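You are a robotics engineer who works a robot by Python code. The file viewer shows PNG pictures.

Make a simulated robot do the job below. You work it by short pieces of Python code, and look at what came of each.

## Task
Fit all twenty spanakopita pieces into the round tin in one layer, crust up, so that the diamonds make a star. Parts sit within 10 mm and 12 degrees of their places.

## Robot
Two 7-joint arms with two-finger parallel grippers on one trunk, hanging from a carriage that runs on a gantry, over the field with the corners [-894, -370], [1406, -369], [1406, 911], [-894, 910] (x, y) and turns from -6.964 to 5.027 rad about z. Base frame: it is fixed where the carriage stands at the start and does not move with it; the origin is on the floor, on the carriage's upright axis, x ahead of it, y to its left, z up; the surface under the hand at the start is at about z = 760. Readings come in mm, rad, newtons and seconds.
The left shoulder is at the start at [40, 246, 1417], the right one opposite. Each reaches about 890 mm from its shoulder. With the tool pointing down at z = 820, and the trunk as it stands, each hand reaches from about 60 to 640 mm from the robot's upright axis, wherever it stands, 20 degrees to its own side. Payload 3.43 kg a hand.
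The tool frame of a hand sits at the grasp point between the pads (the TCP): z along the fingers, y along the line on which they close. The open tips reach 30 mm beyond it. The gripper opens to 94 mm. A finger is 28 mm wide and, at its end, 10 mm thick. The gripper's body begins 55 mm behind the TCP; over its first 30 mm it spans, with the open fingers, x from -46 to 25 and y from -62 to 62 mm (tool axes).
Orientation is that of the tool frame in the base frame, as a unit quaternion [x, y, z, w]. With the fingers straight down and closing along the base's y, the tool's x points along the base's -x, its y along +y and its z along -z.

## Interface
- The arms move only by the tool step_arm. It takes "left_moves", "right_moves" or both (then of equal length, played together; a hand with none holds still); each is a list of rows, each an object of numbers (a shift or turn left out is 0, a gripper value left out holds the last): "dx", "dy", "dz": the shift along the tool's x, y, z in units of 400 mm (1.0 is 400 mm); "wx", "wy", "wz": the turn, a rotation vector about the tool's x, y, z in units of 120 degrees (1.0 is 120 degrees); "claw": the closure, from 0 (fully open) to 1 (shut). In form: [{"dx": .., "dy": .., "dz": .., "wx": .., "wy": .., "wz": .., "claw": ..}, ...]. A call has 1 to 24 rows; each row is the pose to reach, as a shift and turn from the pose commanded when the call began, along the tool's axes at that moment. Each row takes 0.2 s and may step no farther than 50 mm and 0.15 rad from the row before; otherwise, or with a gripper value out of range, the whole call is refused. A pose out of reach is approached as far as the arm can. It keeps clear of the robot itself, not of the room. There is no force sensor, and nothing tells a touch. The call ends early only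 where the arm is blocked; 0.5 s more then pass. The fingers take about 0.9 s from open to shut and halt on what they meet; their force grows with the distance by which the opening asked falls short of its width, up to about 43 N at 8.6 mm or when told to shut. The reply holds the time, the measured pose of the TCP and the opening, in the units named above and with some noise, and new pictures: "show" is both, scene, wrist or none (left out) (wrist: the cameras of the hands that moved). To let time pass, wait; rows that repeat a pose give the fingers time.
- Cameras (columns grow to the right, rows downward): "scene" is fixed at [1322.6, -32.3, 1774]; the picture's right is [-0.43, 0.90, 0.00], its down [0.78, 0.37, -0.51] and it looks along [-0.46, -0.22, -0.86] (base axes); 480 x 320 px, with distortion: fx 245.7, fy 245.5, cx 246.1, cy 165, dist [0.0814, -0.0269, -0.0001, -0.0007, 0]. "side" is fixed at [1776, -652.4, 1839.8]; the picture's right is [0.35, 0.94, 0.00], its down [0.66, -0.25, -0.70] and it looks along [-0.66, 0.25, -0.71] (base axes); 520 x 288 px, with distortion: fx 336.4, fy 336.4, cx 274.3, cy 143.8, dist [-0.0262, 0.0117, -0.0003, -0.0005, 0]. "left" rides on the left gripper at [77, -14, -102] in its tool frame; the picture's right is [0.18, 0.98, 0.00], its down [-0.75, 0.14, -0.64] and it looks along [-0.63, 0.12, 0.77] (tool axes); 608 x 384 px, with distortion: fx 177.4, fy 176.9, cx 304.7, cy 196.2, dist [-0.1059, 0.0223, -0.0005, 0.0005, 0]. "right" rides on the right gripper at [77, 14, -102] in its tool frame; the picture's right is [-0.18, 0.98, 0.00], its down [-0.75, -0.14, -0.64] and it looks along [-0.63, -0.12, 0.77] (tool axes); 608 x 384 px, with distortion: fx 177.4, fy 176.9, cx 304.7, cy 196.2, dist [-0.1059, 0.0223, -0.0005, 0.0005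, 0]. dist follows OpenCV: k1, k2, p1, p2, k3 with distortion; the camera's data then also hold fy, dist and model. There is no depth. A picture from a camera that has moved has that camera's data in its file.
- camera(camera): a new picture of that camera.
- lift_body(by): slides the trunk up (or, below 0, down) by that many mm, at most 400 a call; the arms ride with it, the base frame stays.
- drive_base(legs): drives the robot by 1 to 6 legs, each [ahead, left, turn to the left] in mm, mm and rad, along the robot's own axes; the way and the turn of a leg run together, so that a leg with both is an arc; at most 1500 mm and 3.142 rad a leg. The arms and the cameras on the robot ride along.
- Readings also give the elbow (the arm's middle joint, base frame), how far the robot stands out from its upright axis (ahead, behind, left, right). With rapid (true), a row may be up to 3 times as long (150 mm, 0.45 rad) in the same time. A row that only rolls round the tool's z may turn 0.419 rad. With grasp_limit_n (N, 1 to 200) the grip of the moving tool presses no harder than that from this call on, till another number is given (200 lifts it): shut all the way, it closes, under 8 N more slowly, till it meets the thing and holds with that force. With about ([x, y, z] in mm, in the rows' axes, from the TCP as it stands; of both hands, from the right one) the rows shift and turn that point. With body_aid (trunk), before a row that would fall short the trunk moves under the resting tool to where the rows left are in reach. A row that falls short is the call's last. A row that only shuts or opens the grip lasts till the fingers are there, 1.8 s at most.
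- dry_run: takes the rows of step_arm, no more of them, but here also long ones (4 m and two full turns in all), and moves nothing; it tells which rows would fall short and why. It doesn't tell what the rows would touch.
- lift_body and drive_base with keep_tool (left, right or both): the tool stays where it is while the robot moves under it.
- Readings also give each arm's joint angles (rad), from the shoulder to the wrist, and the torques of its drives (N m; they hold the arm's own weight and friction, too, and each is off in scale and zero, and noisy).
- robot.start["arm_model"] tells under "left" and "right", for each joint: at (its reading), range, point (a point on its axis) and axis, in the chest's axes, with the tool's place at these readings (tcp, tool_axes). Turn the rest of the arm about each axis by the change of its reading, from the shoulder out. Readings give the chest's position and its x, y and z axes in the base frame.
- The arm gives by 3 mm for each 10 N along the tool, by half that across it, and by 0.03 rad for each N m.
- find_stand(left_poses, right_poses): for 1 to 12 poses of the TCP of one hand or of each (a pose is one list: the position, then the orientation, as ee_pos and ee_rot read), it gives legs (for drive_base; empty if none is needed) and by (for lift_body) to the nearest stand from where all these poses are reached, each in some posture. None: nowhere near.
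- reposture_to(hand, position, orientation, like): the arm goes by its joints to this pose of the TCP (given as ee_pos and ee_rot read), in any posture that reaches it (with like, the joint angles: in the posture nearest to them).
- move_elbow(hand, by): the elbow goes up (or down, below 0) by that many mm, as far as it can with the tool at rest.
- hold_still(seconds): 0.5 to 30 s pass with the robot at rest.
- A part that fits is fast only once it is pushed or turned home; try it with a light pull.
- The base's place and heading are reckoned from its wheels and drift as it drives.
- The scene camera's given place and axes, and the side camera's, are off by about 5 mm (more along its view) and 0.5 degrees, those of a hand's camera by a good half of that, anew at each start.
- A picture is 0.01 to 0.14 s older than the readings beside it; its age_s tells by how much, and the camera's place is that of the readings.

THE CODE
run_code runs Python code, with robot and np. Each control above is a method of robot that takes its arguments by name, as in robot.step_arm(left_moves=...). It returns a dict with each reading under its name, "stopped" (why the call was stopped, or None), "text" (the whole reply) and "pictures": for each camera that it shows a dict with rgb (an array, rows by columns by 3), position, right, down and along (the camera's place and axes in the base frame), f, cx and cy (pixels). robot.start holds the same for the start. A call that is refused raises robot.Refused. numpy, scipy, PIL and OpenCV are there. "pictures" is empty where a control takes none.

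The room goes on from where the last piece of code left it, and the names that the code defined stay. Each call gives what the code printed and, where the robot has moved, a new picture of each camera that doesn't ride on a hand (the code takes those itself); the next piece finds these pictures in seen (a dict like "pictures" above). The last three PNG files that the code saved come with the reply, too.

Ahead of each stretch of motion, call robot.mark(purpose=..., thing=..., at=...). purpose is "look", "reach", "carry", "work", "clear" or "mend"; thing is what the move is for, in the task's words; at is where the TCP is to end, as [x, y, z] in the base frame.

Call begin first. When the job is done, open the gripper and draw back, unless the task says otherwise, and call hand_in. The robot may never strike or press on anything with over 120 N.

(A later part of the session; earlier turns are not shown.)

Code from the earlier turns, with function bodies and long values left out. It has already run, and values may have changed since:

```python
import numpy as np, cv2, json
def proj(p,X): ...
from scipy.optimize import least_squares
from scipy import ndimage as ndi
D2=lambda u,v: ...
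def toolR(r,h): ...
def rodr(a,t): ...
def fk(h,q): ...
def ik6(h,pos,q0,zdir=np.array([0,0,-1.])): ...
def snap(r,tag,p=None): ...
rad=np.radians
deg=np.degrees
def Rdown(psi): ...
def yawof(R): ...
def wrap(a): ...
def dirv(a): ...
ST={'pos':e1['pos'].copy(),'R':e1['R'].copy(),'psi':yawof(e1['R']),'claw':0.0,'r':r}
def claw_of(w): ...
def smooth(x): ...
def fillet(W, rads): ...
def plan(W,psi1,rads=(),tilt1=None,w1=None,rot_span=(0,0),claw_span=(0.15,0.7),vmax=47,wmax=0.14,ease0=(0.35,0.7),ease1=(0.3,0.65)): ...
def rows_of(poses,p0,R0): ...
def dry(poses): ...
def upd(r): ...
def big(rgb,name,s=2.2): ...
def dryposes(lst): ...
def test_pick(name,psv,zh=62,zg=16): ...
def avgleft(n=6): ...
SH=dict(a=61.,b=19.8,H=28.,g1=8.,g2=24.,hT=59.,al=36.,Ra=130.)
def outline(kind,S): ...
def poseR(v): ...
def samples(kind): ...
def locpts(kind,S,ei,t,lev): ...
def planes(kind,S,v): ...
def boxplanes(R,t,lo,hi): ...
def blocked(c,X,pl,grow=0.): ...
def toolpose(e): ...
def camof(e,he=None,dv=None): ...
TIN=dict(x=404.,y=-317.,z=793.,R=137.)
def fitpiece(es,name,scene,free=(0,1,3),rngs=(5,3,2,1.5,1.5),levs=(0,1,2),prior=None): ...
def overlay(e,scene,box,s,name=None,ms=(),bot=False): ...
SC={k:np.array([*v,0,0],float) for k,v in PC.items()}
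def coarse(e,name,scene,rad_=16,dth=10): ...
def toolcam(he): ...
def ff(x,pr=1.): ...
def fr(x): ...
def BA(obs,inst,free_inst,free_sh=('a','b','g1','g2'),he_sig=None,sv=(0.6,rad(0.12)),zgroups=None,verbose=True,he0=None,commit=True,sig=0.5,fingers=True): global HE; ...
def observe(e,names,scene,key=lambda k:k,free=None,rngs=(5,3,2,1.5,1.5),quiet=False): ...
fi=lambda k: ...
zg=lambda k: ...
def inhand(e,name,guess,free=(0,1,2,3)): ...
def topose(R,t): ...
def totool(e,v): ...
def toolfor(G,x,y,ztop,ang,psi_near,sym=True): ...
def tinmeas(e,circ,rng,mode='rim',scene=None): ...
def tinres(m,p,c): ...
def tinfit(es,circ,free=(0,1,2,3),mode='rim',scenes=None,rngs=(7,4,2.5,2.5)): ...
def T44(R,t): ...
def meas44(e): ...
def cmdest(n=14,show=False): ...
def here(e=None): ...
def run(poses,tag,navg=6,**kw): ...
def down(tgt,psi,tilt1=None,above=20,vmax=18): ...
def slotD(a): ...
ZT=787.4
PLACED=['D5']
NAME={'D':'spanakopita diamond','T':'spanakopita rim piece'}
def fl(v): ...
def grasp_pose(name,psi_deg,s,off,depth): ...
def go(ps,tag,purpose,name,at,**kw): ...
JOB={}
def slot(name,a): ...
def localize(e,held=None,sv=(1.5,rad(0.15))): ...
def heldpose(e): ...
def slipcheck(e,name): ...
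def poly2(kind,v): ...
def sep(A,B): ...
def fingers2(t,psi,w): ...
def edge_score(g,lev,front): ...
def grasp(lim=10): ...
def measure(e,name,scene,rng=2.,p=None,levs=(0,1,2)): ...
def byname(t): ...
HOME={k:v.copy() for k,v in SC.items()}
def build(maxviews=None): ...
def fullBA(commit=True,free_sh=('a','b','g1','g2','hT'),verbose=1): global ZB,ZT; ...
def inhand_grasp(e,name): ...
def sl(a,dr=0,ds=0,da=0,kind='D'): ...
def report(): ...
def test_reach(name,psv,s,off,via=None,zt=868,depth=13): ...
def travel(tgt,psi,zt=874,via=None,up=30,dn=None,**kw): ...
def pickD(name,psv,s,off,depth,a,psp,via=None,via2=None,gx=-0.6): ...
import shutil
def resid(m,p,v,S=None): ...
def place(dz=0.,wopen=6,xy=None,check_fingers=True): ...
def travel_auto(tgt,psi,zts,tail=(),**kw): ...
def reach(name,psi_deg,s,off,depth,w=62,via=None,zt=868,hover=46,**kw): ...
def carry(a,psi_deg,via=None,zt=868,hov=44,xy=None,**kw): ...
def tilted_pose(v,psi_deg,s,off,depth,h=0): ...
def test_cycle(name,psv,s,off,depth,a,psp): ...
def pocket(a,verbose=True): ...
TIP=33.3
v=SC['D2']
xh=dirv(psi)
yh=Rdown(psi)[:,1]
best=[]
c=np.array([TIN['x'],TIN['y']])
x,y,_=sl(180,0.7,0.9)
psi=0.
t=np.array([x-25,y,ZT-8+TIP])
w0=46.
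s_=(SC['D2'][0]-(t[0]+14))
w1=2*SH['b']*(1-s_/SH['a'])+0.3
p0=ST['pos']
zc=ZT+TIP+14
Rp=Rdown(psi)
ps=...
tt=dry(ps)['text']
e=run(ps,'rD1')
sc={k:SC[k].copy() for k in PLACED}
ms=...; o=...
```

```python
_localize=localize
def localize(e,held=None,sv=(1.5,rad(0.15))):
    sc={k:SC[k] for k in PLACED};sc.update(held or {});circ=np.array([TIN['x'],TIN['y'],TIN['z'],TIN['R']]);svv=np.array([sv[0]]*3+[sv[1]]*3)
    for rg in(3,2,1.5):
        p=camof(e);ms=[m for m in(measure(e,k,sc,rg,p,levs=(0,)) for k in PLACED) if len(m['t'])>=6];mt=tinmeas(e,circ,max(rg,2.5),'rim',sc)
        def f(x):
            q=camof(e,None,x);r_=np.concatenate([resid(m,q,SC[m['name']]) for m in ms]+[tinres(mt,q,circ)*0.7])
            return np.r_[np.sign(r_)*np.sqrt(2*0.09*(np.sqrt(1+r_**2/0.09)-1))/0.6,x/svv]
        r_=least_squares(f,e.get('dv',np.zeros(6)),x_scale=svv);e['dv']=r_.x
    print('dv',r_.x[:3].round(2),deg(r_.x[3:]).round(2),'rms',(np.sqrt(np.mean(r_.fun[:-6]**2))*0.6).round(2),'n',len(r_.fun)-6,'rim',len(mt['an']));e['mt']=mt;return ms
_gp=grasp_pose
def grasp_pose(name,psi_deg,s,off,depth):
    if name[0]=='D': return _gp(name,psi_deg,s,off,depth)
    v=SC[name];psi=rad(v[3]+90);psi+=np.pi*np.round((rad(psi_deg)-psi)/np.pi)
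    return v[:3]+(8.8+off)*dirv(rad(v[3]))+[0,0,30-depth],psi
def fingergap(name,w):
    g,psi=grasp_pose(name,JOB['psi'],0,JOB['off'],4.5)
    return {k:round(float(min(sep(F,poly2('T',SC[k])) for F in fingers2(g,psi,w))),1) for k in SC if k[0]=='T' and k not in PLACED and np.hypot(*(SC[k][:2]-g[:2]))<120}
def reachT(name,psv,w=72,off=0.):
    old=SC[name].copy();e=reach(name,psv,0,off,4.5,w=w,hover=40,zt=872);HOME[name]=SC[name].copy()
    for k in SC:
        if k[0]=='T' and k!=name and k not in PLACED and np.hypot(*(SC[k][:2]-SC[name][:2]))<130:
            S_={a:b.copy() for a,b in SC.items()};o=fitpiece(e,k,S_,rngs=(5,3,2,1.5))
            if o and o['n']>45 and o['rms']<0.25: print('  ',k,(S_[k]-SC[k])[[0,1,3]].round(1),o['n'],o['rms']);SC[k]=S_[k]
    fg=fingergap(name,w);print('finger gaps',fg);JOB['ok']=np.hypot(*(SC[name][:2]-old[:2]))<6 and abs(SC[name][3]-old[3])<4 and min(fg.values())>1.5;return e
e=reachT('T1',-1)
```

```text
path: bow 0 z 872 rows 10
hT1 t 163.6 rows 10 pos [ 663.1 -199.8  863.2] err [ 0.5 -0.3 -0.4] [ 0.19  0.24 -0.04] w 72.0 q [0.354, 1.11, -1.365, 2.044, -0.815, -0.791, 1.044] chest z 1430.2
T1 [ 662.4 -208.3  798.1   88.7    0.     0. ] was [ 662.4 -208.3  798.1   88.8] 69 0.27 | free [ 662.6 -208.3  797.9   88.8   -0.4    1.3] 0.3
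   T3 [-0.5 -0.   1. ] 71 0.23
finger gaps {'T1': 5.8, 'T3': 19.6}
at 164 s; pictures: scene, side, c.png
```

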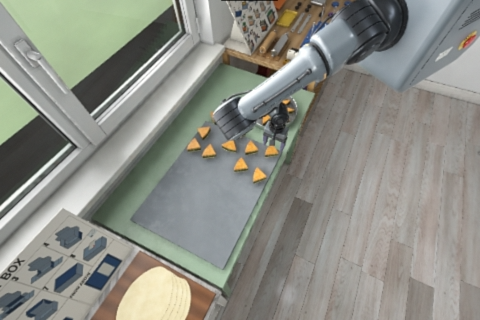

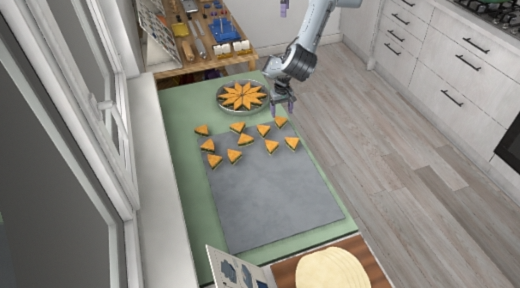

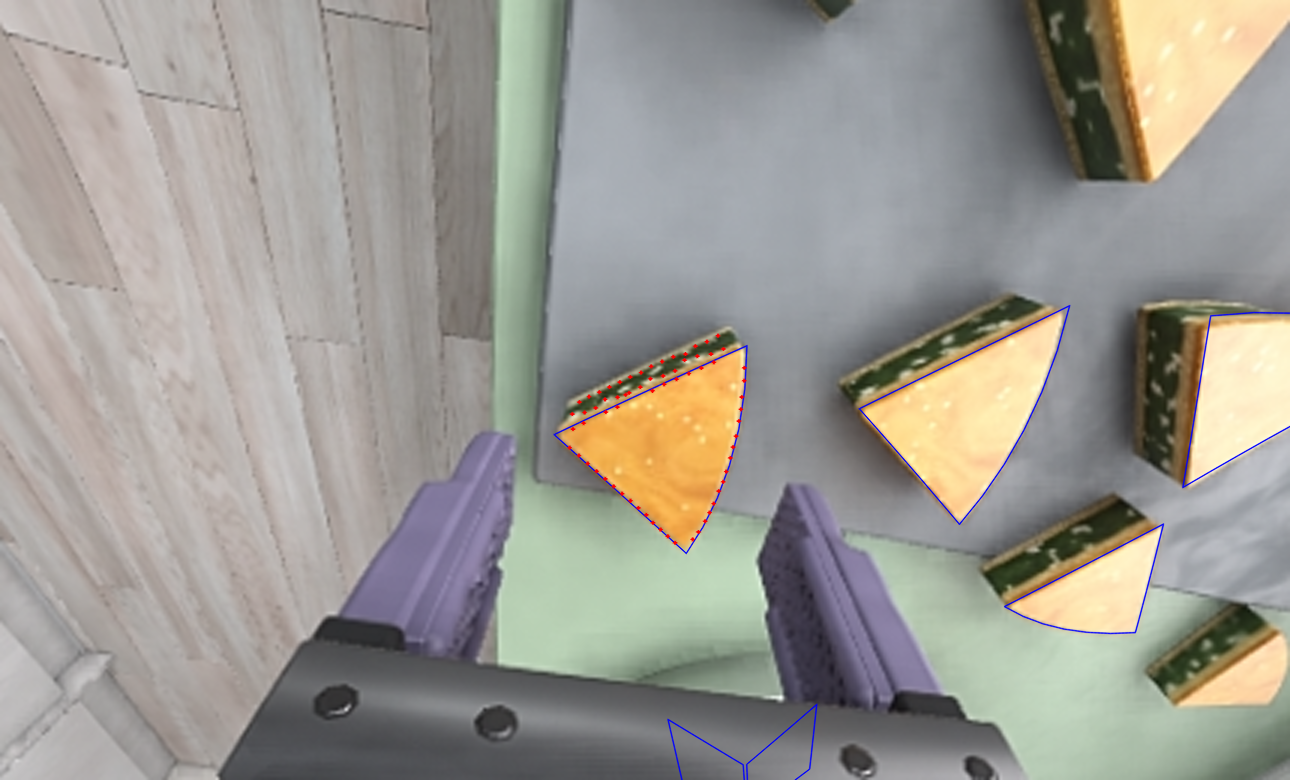

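```python
e=grasp();overlay(e,{'T1':JOB['vg']},(200,60,420,240),5,'b.png',[JOB['ms_g']],True)
```

```text
gT1 t 166.2 rows 6 pos [ 663.  -198.9  823.5] err [ 0.4  0.6 -0.1] [-0.02  0.02 -0.14] w 56.6 q [0.347, 1.051, -1.426, 1.918, -0.686, -0.773, 0.939] chest z 1430.3
in hand [-0.21  8.85 25.66] expected [-0.36  9.37 25.38] yaw -89.78 top z 797.8 61 0.32
at 166 s; pictures: scene, side, b.png
```

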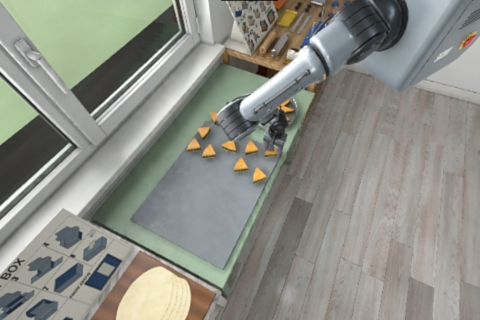

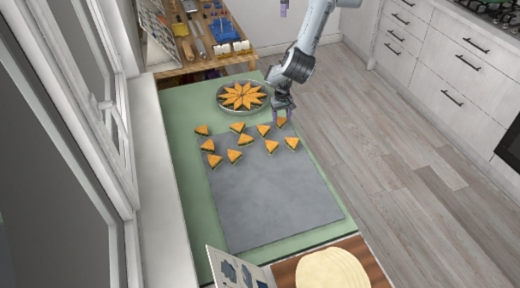

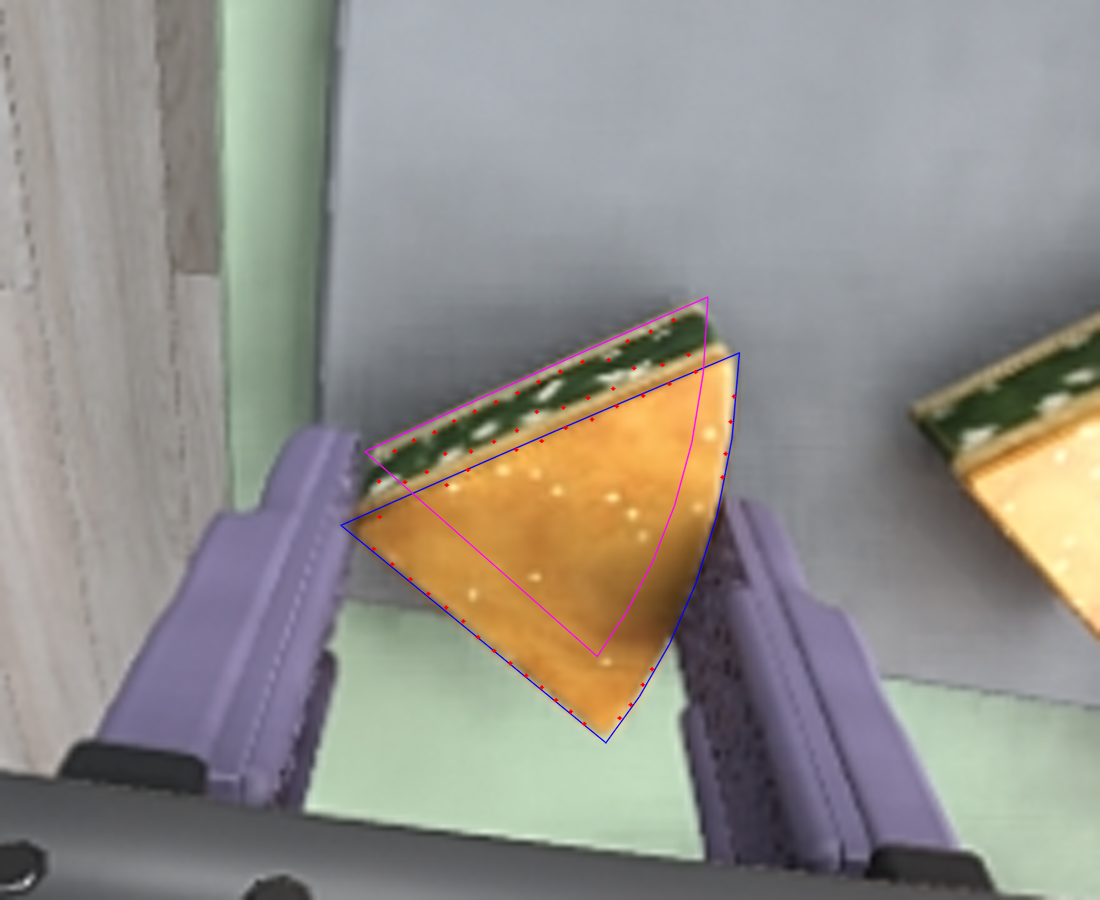

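```python
def texslip(e,name):
    eg=JOB['eg'];p=camof(eg);v=JOB['vg'];O=outline(name[0],SH);O=O*0.86
    uv=proj(p,np.c_[O,np.zeros(len(O))]@poseR(v).T+v[:3]);mask=np.zeros((384,608),np.uint8);cv2.fillPoly(mask,[uv.round().astype(np.int32)],1)
    hp=lambda im:(lambda b:cv2.GaussianBlur(b,(0,0),0.6)-cv2.GaussianBlur(b,(0,0),2.0))(im[...,2].astype(np.float32))
    A,B_=hp(eg['p']['rgb']),hp(e['p']['rgb']);ys,xs=np.nonzero(mask);a=A[ys,xs];best=(-1,0,0)
    for dx in np.arange(-4,4.01,.25):
        for dy in np.arange(-4,4.01,.25):
            b=ndi.map_coordinates(B_,[ys+dy,xs+dx],order=1);c=np.corrcoef(a,b)[0,1]
            if c>best[0]: best=(c,dx,dy)
    print('crust match %.2f shift px'%best[0],best[1],best[2]);return best
def refit_neighbours(e,a,held):
    x,y,_=slot('T',a);sc={k:SC[k].copy() for k in PLACED};sc.update(held)
    for k in PLACED:
        if k[0]=='D' and np.hypot(SC[k][0]-x,SC[k][1]-y)<75:
            S_={j:w.copy() for j,w in sc.items()};o=fitpiece(e,k,S_,rngs=(2,1.5),levs=(0,),prior=np.array([.5,.5,.5,.5,.5,.5]))
            if o and o['n']>=20:
                d=S_[k]-SC[k];print('  ',k,d[[0,1,3]].round(1),o['n'],o['rms'])
                if o['rms']<0.3: SC[k]=SC[k]+0.4*d
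def carryT(a,psp):
    name=JOB['name'];e=carry(a,psp,zt=877,hov=39,xy=pocket(a,False));b=texslip(e,name);refit_neighbours(e,a,{name:heldpose(e)})
    JOB['ok']=b[0]>0.5 and np.hypot(b[1],b[2])<0.8 and abs(e['w']-JOB['eg']['w'])<0.8;JOB['xy']=pocket(a)
    # where the piece hangs now, against the pocket
    print('hangs off by',(heldpose(e)[:2]-JOB['xy'][:2]).round(1),'turn',deg(wrap(rad(heldpose(e)[3]-JOB['xy'][2]))).round(1));return e
e=carryT(342,72)
```

```text
path: bow 0 z 877 rows 13
cT1 t 169.3 rows 13 pos [ 502.2 -343.9  853.9] err [0.1 0.3 0.2] [-0.01  0.09 -0.28] w 56.7 q [0.581, 0.628, -1.091, 1.463, -1.225, -0.71, 2.293] chest z 1430.4
edge shifts px {0: 0.02, 1: 0.52, 2: 0.6, 5: 0.02, 6: -0.03}
dv [ 0.17  0.88 -0.08] [-0.03  0.03  0.  ] rms 0.21 n 485 rim 65
crust match 0.74 shift px 0.0 0.0
   D5 [-0.8  0.5 -0.2] 53 0.11
   D9 [-0.2  0.9  0.5] 21 0.08
342 shift [0.1 0.9 0.5] {'D5': 3.2, 'D9': 3.0, 'wall': 3.1}
hangs off by [0.1 1. ] turn -0.3
at 169 s; pictures: scene, side, a.png
```

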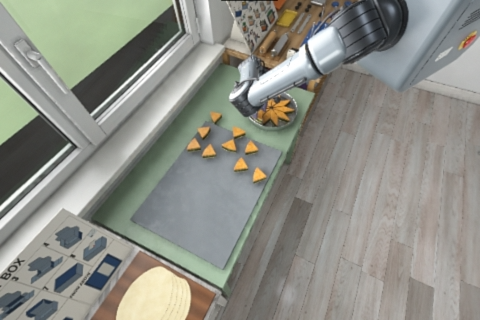

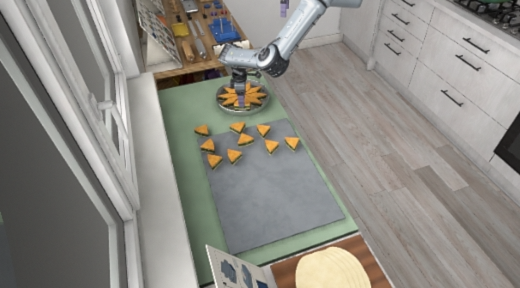

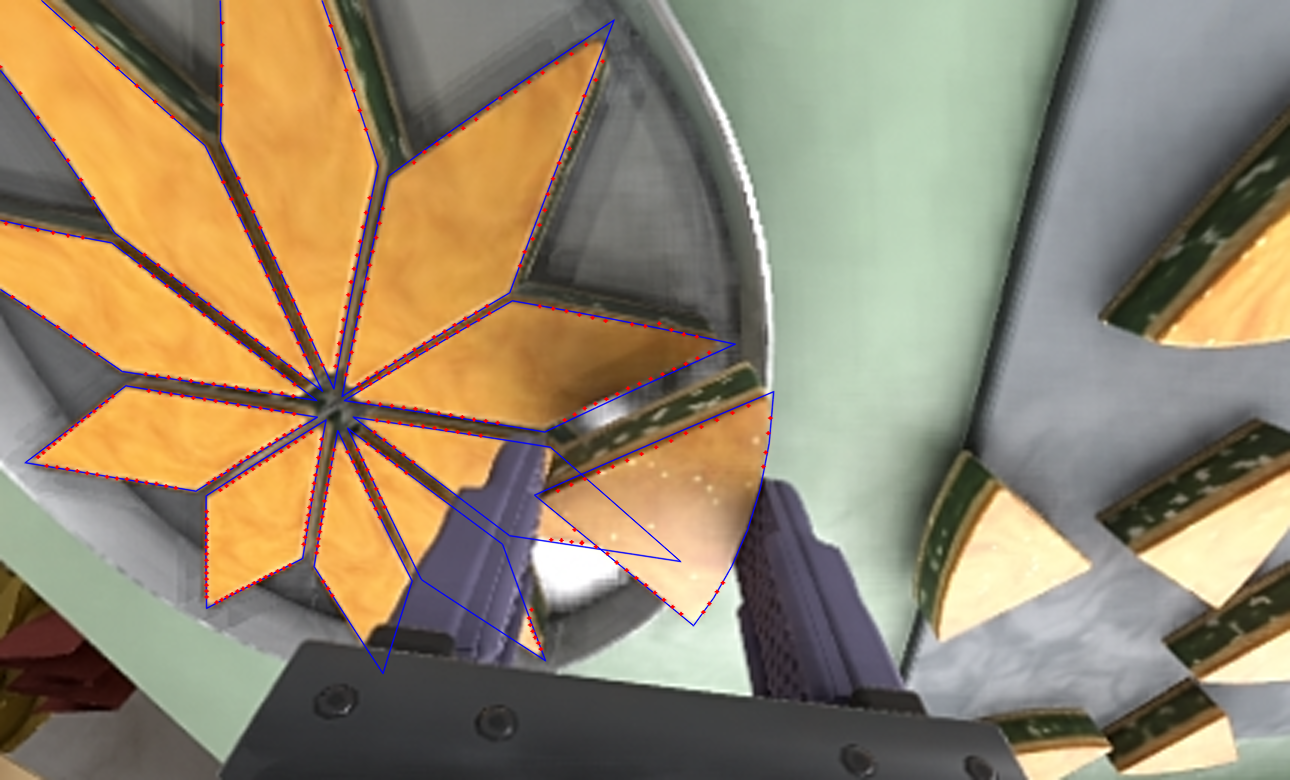

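```python
def placeT(wopen=7):
    name=JOB['name'];e=JOB['ec'];x,y,ang=JOB['xy'];G=JOB['G'];zr=TIN['z']+1.0+TIP
    tgt,psi=toolfor(G,x,y,zr-G[1][2],ang,ST['psi'],False);w=e['w']+wopen
    p=camof(e);err=p['t']-ST['pos'];corr=e['dv'][:3]*0.25+0.5*err;corr[2]*=0.5;print('corr',corr.round(1));tgt=tgt-corr
    ps=plan([tgt+[0,0,21],tgt],psi,rads=[(3,3)],rot_span=(0,20),vmax=11,ease0=(0.5,),ease1=(0.3,0.7))
    robot.mark(purpose='carry',thing=NAME['T'],at=fl(tgt));e=run(ps,'d'+name);e['obs']=[]
    b=texslip(e,name);localize(e,{name:heldpose(e)});hp=heldpose(e);hp[3]=ang+deg(wrap(rad(hp[3]-ang)))
    print('in pocket off by',(hp[:2]-[x,y]).round(1),'turn',(hp[3]-ang).round(1),'top z',hp[2].round(1),'tcp z',camof(e)['t'][2].round(1))
    if np.hypot(b[1],b[2])>0.8 or camof(e)['t'][2]-zr>2.5:
        overlay(e,{**{k:SC[k] for k in PLACED},name:hp},(90,0,520,260),3,'a.png');raise RuntimeError('not free')
    robot.mark(purpose='clear',thing=NAME['T'],at=fl(ST['pos']))
    e=run([(ST['pos'],ST['R'],claw_of(w))],'r'+name)
    hp[2]=ZT;hp[4:]=0;ms=localize(e,{name:hp});sc={k:SC[k] for k in PLACED};sc[name]=hp.copy()
    o=fitpiece(e,name,sc,rngs=(3,2,1.5),levs=(0,));S_=dict(sc);o2=fitpiece(e,name,S_,free=(0,1,2,3,4,5),rngs=(2,1.5),levs=(0,),prior=np.array([.05]*6))
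    print(name,'settled off by',(sc[name][:4]-[x,y,ZT,ang]).round(1),o['n'],o['rms'],'free z,tilt',S_[name][[2,4,5]].round(1))
    SC[name]=sc[name];PLACED.append(name);overlay(e,sc,(90,0,520,260),3,'a.png',ms+o['ms']);return e
assert JOB['ok'];e=placeT()
```

```text
corr [0.2 0.8 0. ]
dT1 t 170.6 rows 4 pos [ 502.3 -344.4  826.8] err [0.3 0.6 0. ] [-0.    0.2   0.13] w 56.7 q [0.562, 0.6, -1.112, 1.379, -1.131, -0.703, 2.21] chest z 1430.4
crust match 0.57 shift px 0.0 0.0
dv [ 0.23  0.36 -0.51] [-0.07 -0.05 -0.03] rms 0.21 n 444 rim 56
in pocket off by [0.2 0.1] turn 0.1 top z 800.6 tcp z 826.3
rT1 t 171.3 rows 1 pos [ 502.3 -344.3  826.6] err [ 0.2  0.6 -0.2] [-0.    0.2   0.12] w 63.5 q [0.562, 0.6, -1.112, 1.379, -1.129, -0.705, 2.21] chest z 1430.4
dv [ 0.28  0.36 -0.27] [-0.06 -0.07 -0.04] rms 0.21 n 457 rim 57
T1 settled off by [ 0.1 -0.6  0.   0.5] 44 0.12 free z,tilt [787.5  -0.8   2.5]
at 171 s; pictures: scene, side, a.png
```

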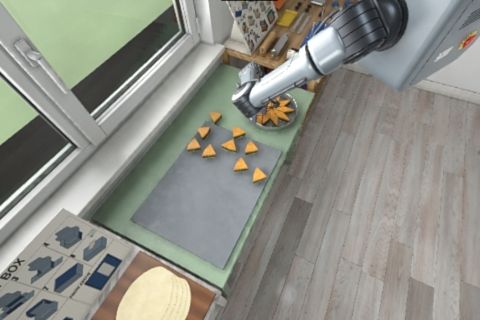

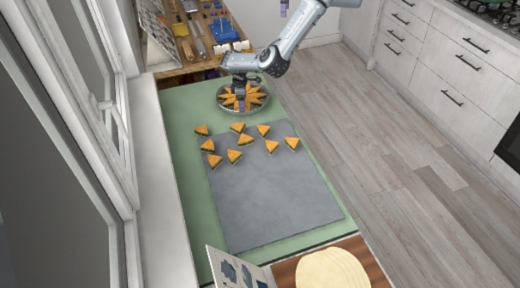

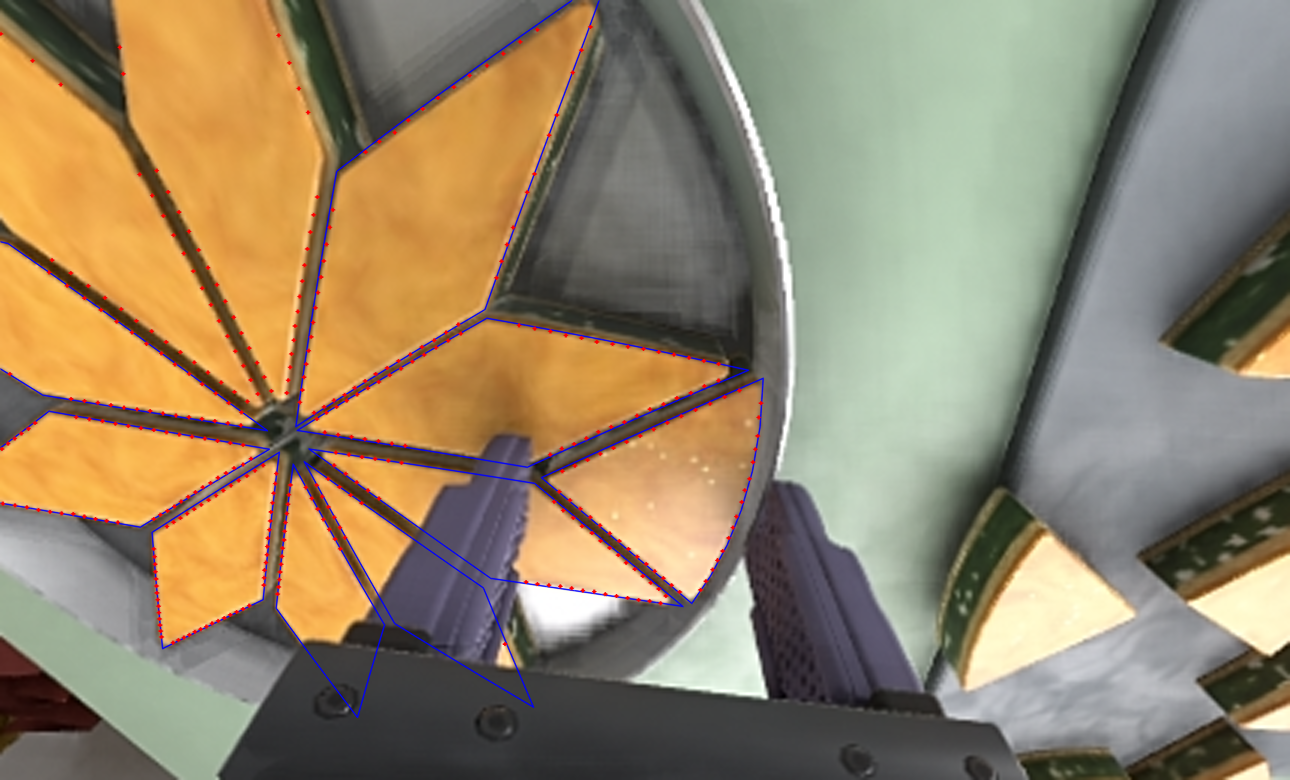

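```python
def doT(name,psv,a,psp,w=72,off=0.):
    e=reachT(name,psv,w,off);assert JOB['ok'],'hover check'
    e=grasp();overlay(e,{name:JOB['vg']},(200,60,420,240),3,'b.png',[JOB['ms_g']],True)
    G=JOB['G'];assert 55.3<e['w']<58 and abs(G[1][0])<2.5 and abs(abs(deg(np.arctan2(G[0][1,0],G[0][0,0])))-90)<4,'grasp check'
    e=carryT(a,psp);assert JOB['ok'],'carry check'
    import os;os.remove('c.png');shutil.copy('a.png','c.png');os.remove('b.png')
    return placeT()
e=doT('T3',4,306,36)
```

```text
path: bow 0 z 872 rows 12
hT3 t 174.1 rows 12 pos [ 691.7 -293.8  864.3] err [1.4 0.4 0.7] [ 0.03 -0.2  -0.14] w 71.4 q [0.435, 1.171, -1.285, 1.878, -0.871, -0.576, 1.044] chest z 1431.1
T3 [ 693.1 -302.1  798.1   94.9    0.     0. ] was [ 691.2 -302.9  798.1   95.4] 68 0.25 | free [ 693.3 -302.2  797.9   94.9    0.2    1.2] 0.29
finger gaps {'T3': 5.8, 'T4': 52.9, 'T6': 34.7}
gT3 t 176.7 rows 6 pos [ 692.5 -292.5  823. ] err [ 0.2  0.9 -0.6] [-0.05 -0.16 -0.19] w 56.6 q [0.396, 1.101, -1.309, 1.752, -0.768, -0.569, 0.941] chest z 1431.1
in hand [-1.75  9.06 25.12] expected [-0.32  9.68 24.91] yaw -90.0 top z 797.9 64 0.3
path: bow 0 z 877 rows 9
cT3 t 179.0 rows 9 pos [ 465.7 -394.8  853.4] err [-0.4  0.7  0.2] [-0.   -0.18 -0.2 ] w 56.5 q [0.738, 0.517, -1.178, 1.211, -1.197, -0.614, 1.588] chest z 1430.2
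edge shifts px {0: 0.18, 1: 0.02, 2: -0.06, 5: -0.38, 6: -0.1}
dv [ 0.8   0.06 -1.1 ] [-0.01 -0.01  0.  ] rms 0.18 n 526 rim 64
crust match 0.93 shift px 0.0 0.0
   D9 [-0.3  0.2 -0.3] 53 0.08
306 shift [ 0.  -0.2  0.5] {'D9': 2.5, 'D7': 2.6, 'T1': 4.9, 'wall': 2.5}
hangs off by [0.5 0.7] turn -0.1
corr [ 0.4  0.4 -0.4]
dT3 t 180.1 rows 4 pos [ 466.  -395.9  827.7] err [ 0.4 -0.   0.5] [-0.13 -0.14 -0.2 ] w 56.5 q [0.721, 0.483, -1.201, 1.122, -1.114, -0.599, 1.51] chest z 1430.2
crust match 0.87 shift px 0.0 0.0
dv [ 0.14  0.52 -1.1 ] [ 0.01  0.1  -0.05] rms 0.2 n 488 rim 55
in pocket off by [0.1 0. ] turn -0.2 top z 801.5 tcp z 826.6
rT3 t 180.8 rows 1 pos [ 463.9 -395.9  826.9] err [-1.7 -0.  -0.2] [-0.09 -0.15 -0.19] w 63.6 q [0.723, 0.482, -1.201, 1.117, -1.114, -0.599, 1.508] chest z 1430.2
dv [ 1.49  0.24 -0.81] [-0.02  0.12 -0.05] rms 0.2 n 501 rim 58
T3 settled off by [-2.5  0.5  0.  -0.9] 43 0.22 free z,tilt [786.8   0.5   1.7]
at 181 s; pictures: scene, side, c.png, a.png
```

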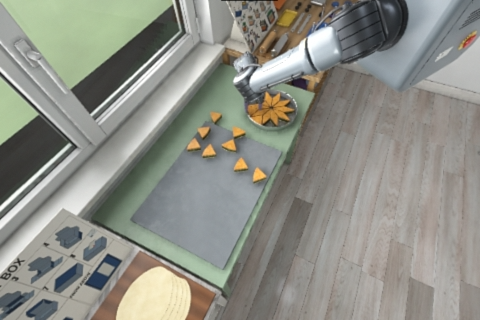

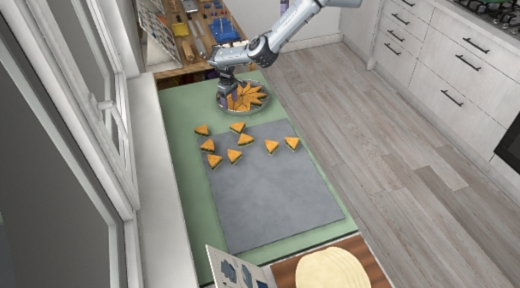

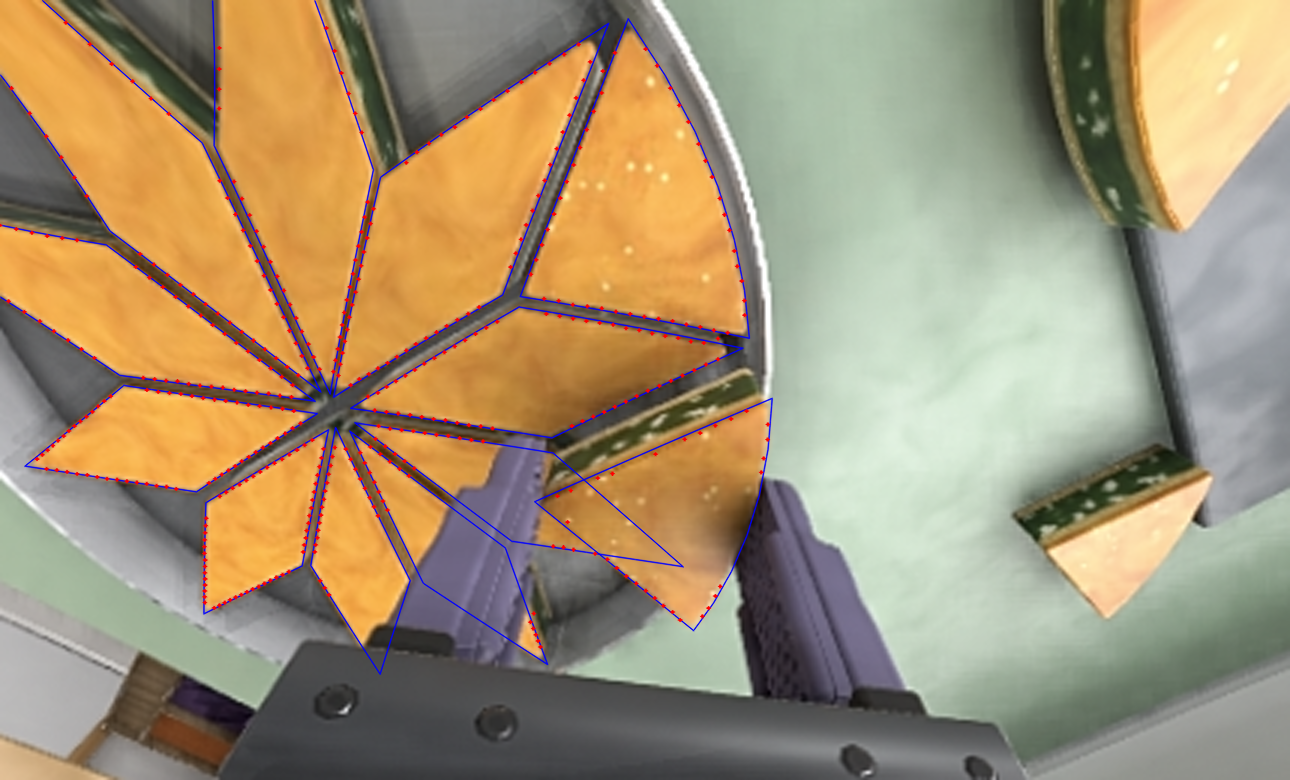

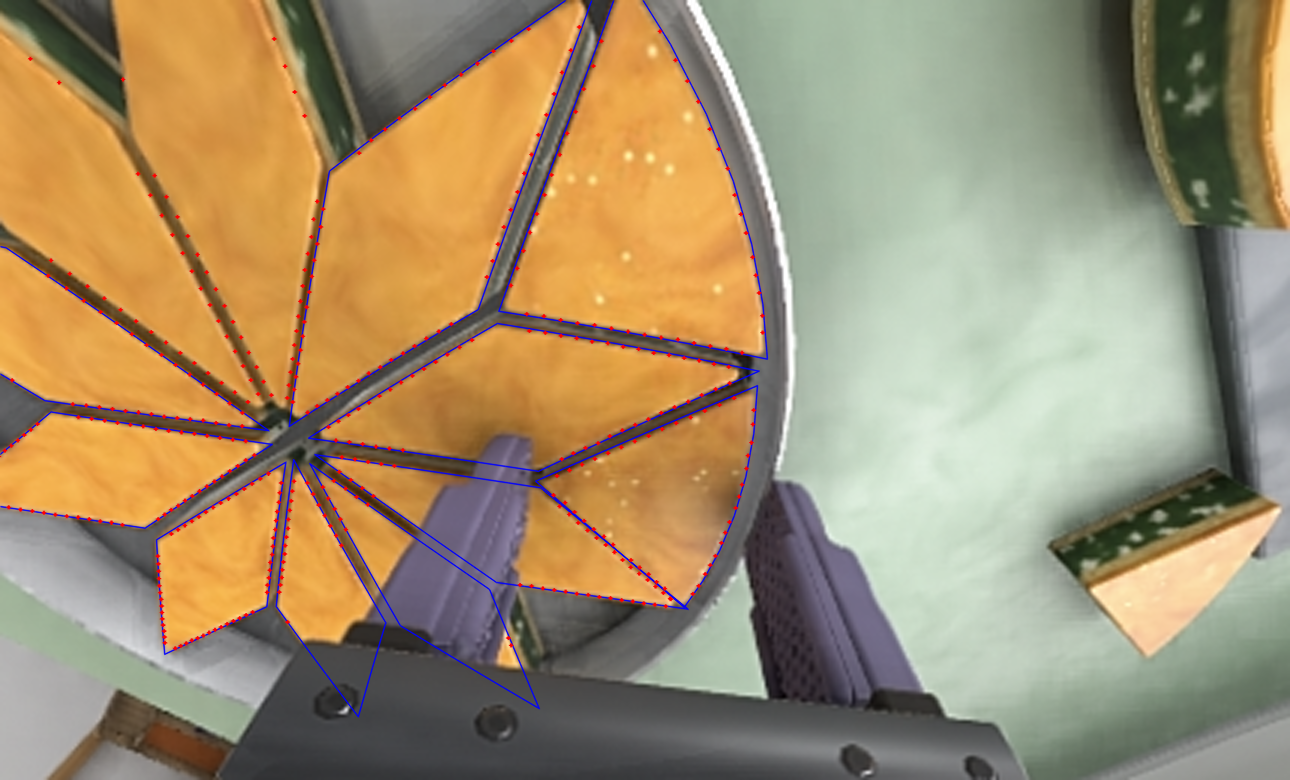

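```python
e=doT('T4',-2,270,0)
```

```text
path: bow 0 z 872 rows 10
hT4 t 183.4 rows 10 pos [ 801.4 -295.7  863. ] err [ 0.5 -0.  -0.6] [-0.   -0.03 -0.02] w 71.5 q [0.311, 1.41, -1.332, 1.868, -0.6, -0.403, 0.716] chest z 1430.2
T4 [ 800.2 -304.1  798.1   88.4    0.     0. ] was [ 800.7 -304.4  798.1   88.5] 65 0.28 | free [ 800.1 -304.3  797.3   88.3    0.8    1.8] 0.32
   T2 [-0.5  0.4 -0.3] 59 0.19
finger gaps {'T2': 18.5, 'T4': 5.8}
gT4 t 186.2 rows 6 pos [ 801.2 -295.8  823. ] err [ 0.8 -0.5 -0.6] [0.03 0.11 0.15] w 56.7 q [0.286, 1.309, -1.344, 1.737, -0.548, -0.394, 0.663] chest z 1430.2
in hand [ 0.48  9.03 25.  ] expected [-0.77  8.39 24.85] yaw -89.94 top z 798.0 63 0.25
path: bow 0 z 877 rows 12
cT4 t 189.1 rows 12 pos [ 403.3 -416.9  853.2] err [-0.7  0.1  0.1] [ 0.09 -0.08  0.19] w 56.7 q [0.881, 0.323, -1.295, 0.916, -1.154, -0.51, 0.923] chest z 1431.7
edge shifts px {0: -0.03, 1: -0.34, 2: -0.15, 5: -0.04, 6: -0.03}
dv [ 0.91  0.26 -0.24] [-0.    0.08  0.16] rms 0.19 n 526 rim 47
crust match 0.98 shift px 0.0 0.0
   D7 [-0.2  0.7 -0.3] 53 0.07
270 shift [ 0.1 -1.1  0.3] {'D7': 1.8, 'D8': 1.9, 'T3': 2.4, 'wall': 1.8}
hangs off by [0.2 0.4] turn 0.3
corr [ 0.3  0.2 -0. ]
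dT4 t 190.2 rows 4 pos [ 403.2 -416.7  825.8] err [-0.5  0.4 -1.1] [ 0.05 -0.06  0.11] w 56.7 q [0.862, 0.276, -1.318, 0.801, -1.075, -0.48, 0.845] chest z 1431.6
crust match 0.97 shift px 0.0 0.0
dv [ 1.01 -0.54  0.54] [-0.11  0.15  0.15] rms 0.2 n 483 rim 42
in pocket off by [ 0.1 -0.3] turn 0.2 top z 801.3 tcp z 826.3
rT4 t 191.0 rows 1 pos [ 403.2 -416.7  825.7] err [-0.5  0.4 -1.1] [ 0.06 -0.04  0.11] w 63.6 q [0.862, 0.276, -1.318, 0.801, -1.075, -0.48, 0.845] chest z 1431.6
dv [ 0.65 -0.43  0.38] [-0.11  0.16  0.14] rms 0.2 n 493 rim 43
T4 settled off by [-0.7  2.1  0.  -0.1] 40 0.12 free z,tilt [787.6  -0.2   1.5]
at 191 s; pictures: scene, side, c.png, a.png
```

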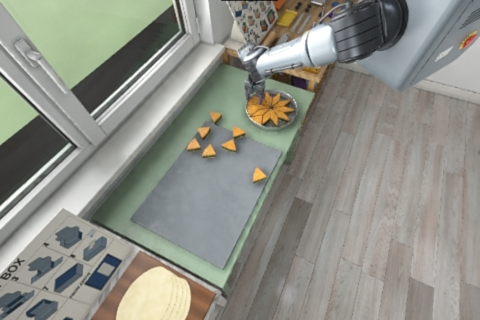

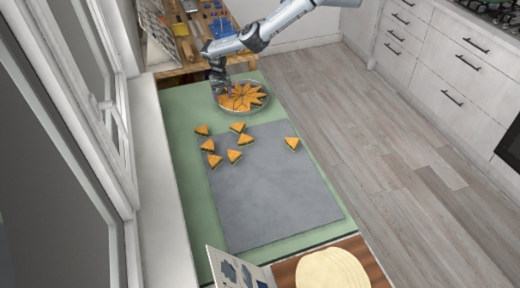

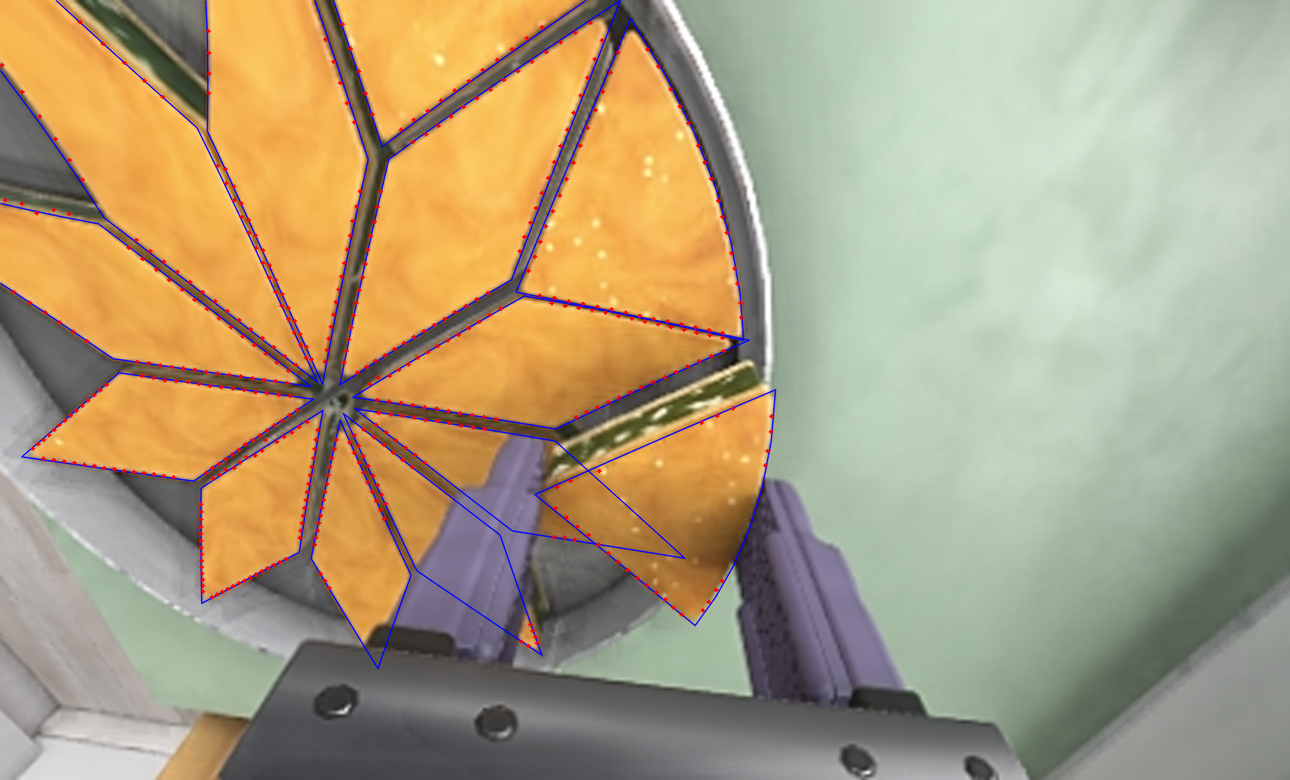

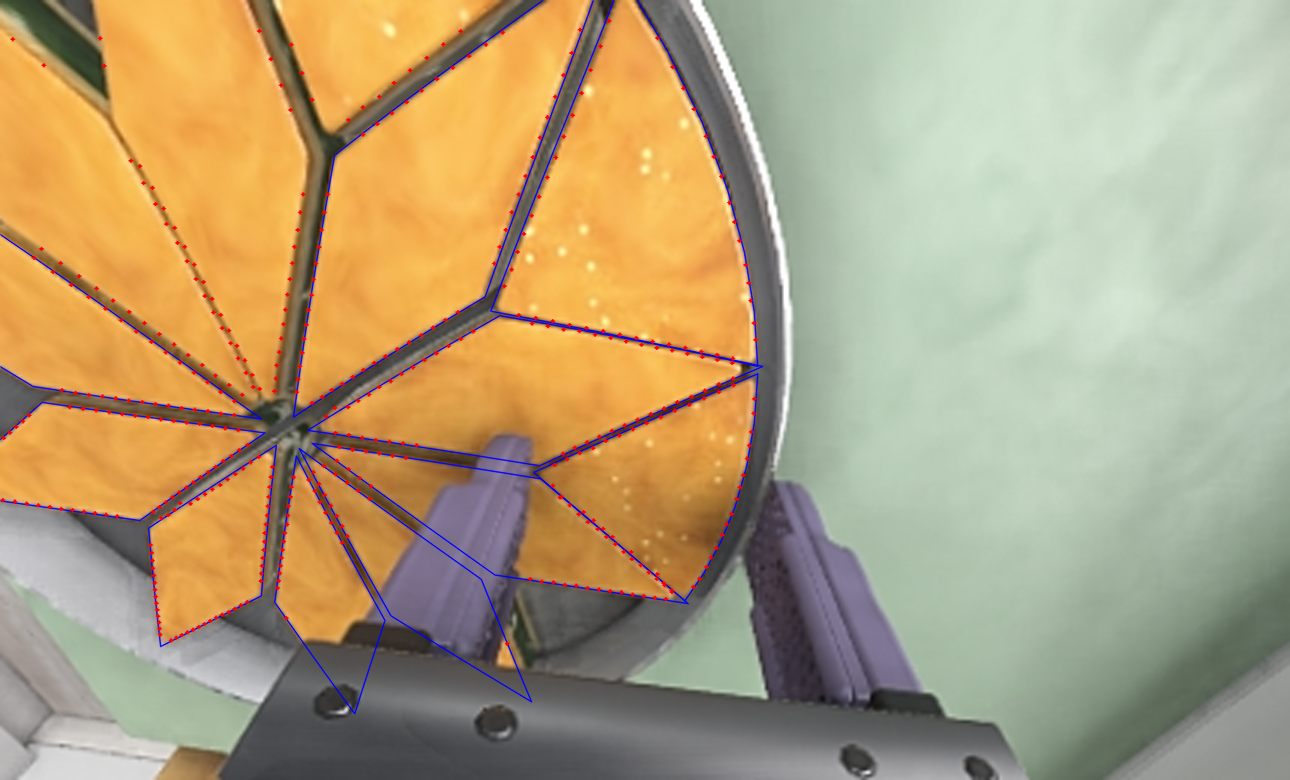

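```python
e=doT('T2',12,234,-36)
```

```text
path: bow 0 z 872 rows 13
hT2 t 194.0 rows 13 pos [ 811.3 -199.5  863.8] err [-0.2  0.1  0.2] [ 0.07 -0.14 -0.06] w 71.6 q [0.122, 1.459, -1.403, 2.044, -0.344, -0.562, 0.899] chest z 1429.4
T2 [ 814.5 -208.1  798.1  101.9    0.     0. ] was [ 813.3 -208.2  798.1  101.8] 67 0.26 | free [ 814.6 -208.1  797.8  101.9    0.1    1. ] 0.29
finger gaps {'T2': 5.8}
gT2 t 196.6 rows 6 pos [ 812.8 -200.2  823.9] err [ 0.1 -0.7  0.3] [ 0.02 -0.09 -0.14] w 56.7 q [0.105, 1.358, -1.41, 1.911, -0.307, -0.539, 0.855] chest z 1429.4
in hand [-0.11  9.03 25.98] expected [ 0.03  8.06 25.79] yaw -90.03 top z 797.9 64 0.3
path: bow 0 z 877 rows 14
cT2 t 199.9 rows 14 pos [ 344.  -396.9  854.6] err [-0.1  0.1  0.6] [0.16 0.   0.13] w 56.7 q [0.942, 0.145, -1.372, 0.74, -1.136, -0.463, 0.325] chest z 1430.3
edge shifts px {0: -0.01, 1: -0.24, 2: -0.23, 5: -0.04, 6: -0.03}
dv [ 0.23 -0.15 -0.68] [0.06 0.01 0.22] rms 0.23 n 533 rim 35
crust match 0.95 shift px 0.0 0.0
   D8 [ 0.3  0.6 -0. ] 56 0.06
   D10 [ 0.3 -0.1 -0. ] 20 0.06
234 shift [-0.1 -0.7  0.2] {'D8': 2.5, 'D10': 2.4, 'T4': 3.4, 'wall': 2.4}
hangs off by [0.  0.1] turn 0.2
corr [ 0.1 -0.1 -0.1]
dT2 t 201.1 rows 4 pos [ 345.7 -398.3  827.2] err [ 1.6 -1.3  0.2] [0.03 0.02 0.13] w 56.7 q [0.922, 0.082, -1.395, 0.592, -1.056, -0.421, 0.236] chest z 1430.3
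crust match 0.91 shift px 0.0 0.0
dv [-1.12  0.71 -0.03] [0.1  0.13 0.11] rms 0.23 n 461 rim 23
in pocket off by [ 0.3 -0.5] turn 0.2 top z 801.2 tcp z 827.1
rT2 t 201.8 rows 1 pos [ 344.1 -397.4  827.3] err [-0.1 -0.2  0.4] [0.08 0.02 0.12] w 63.6 q [0.922, 0.08, -1.395, 0.588, -1.054, -0.422, 0.236] chest z 1430.3
dv [ 0.03  0.13 -0.25] [-0.06  0.15  0.14] rms 0.24 n 487 rim 28
T2 settled off by [-0.3  0.2  0.   0.2] 44 0.07 free z,tilt [789.1   0.7  -0.2]
at 202 s; pictures: scene, side, c.png, a.png
```

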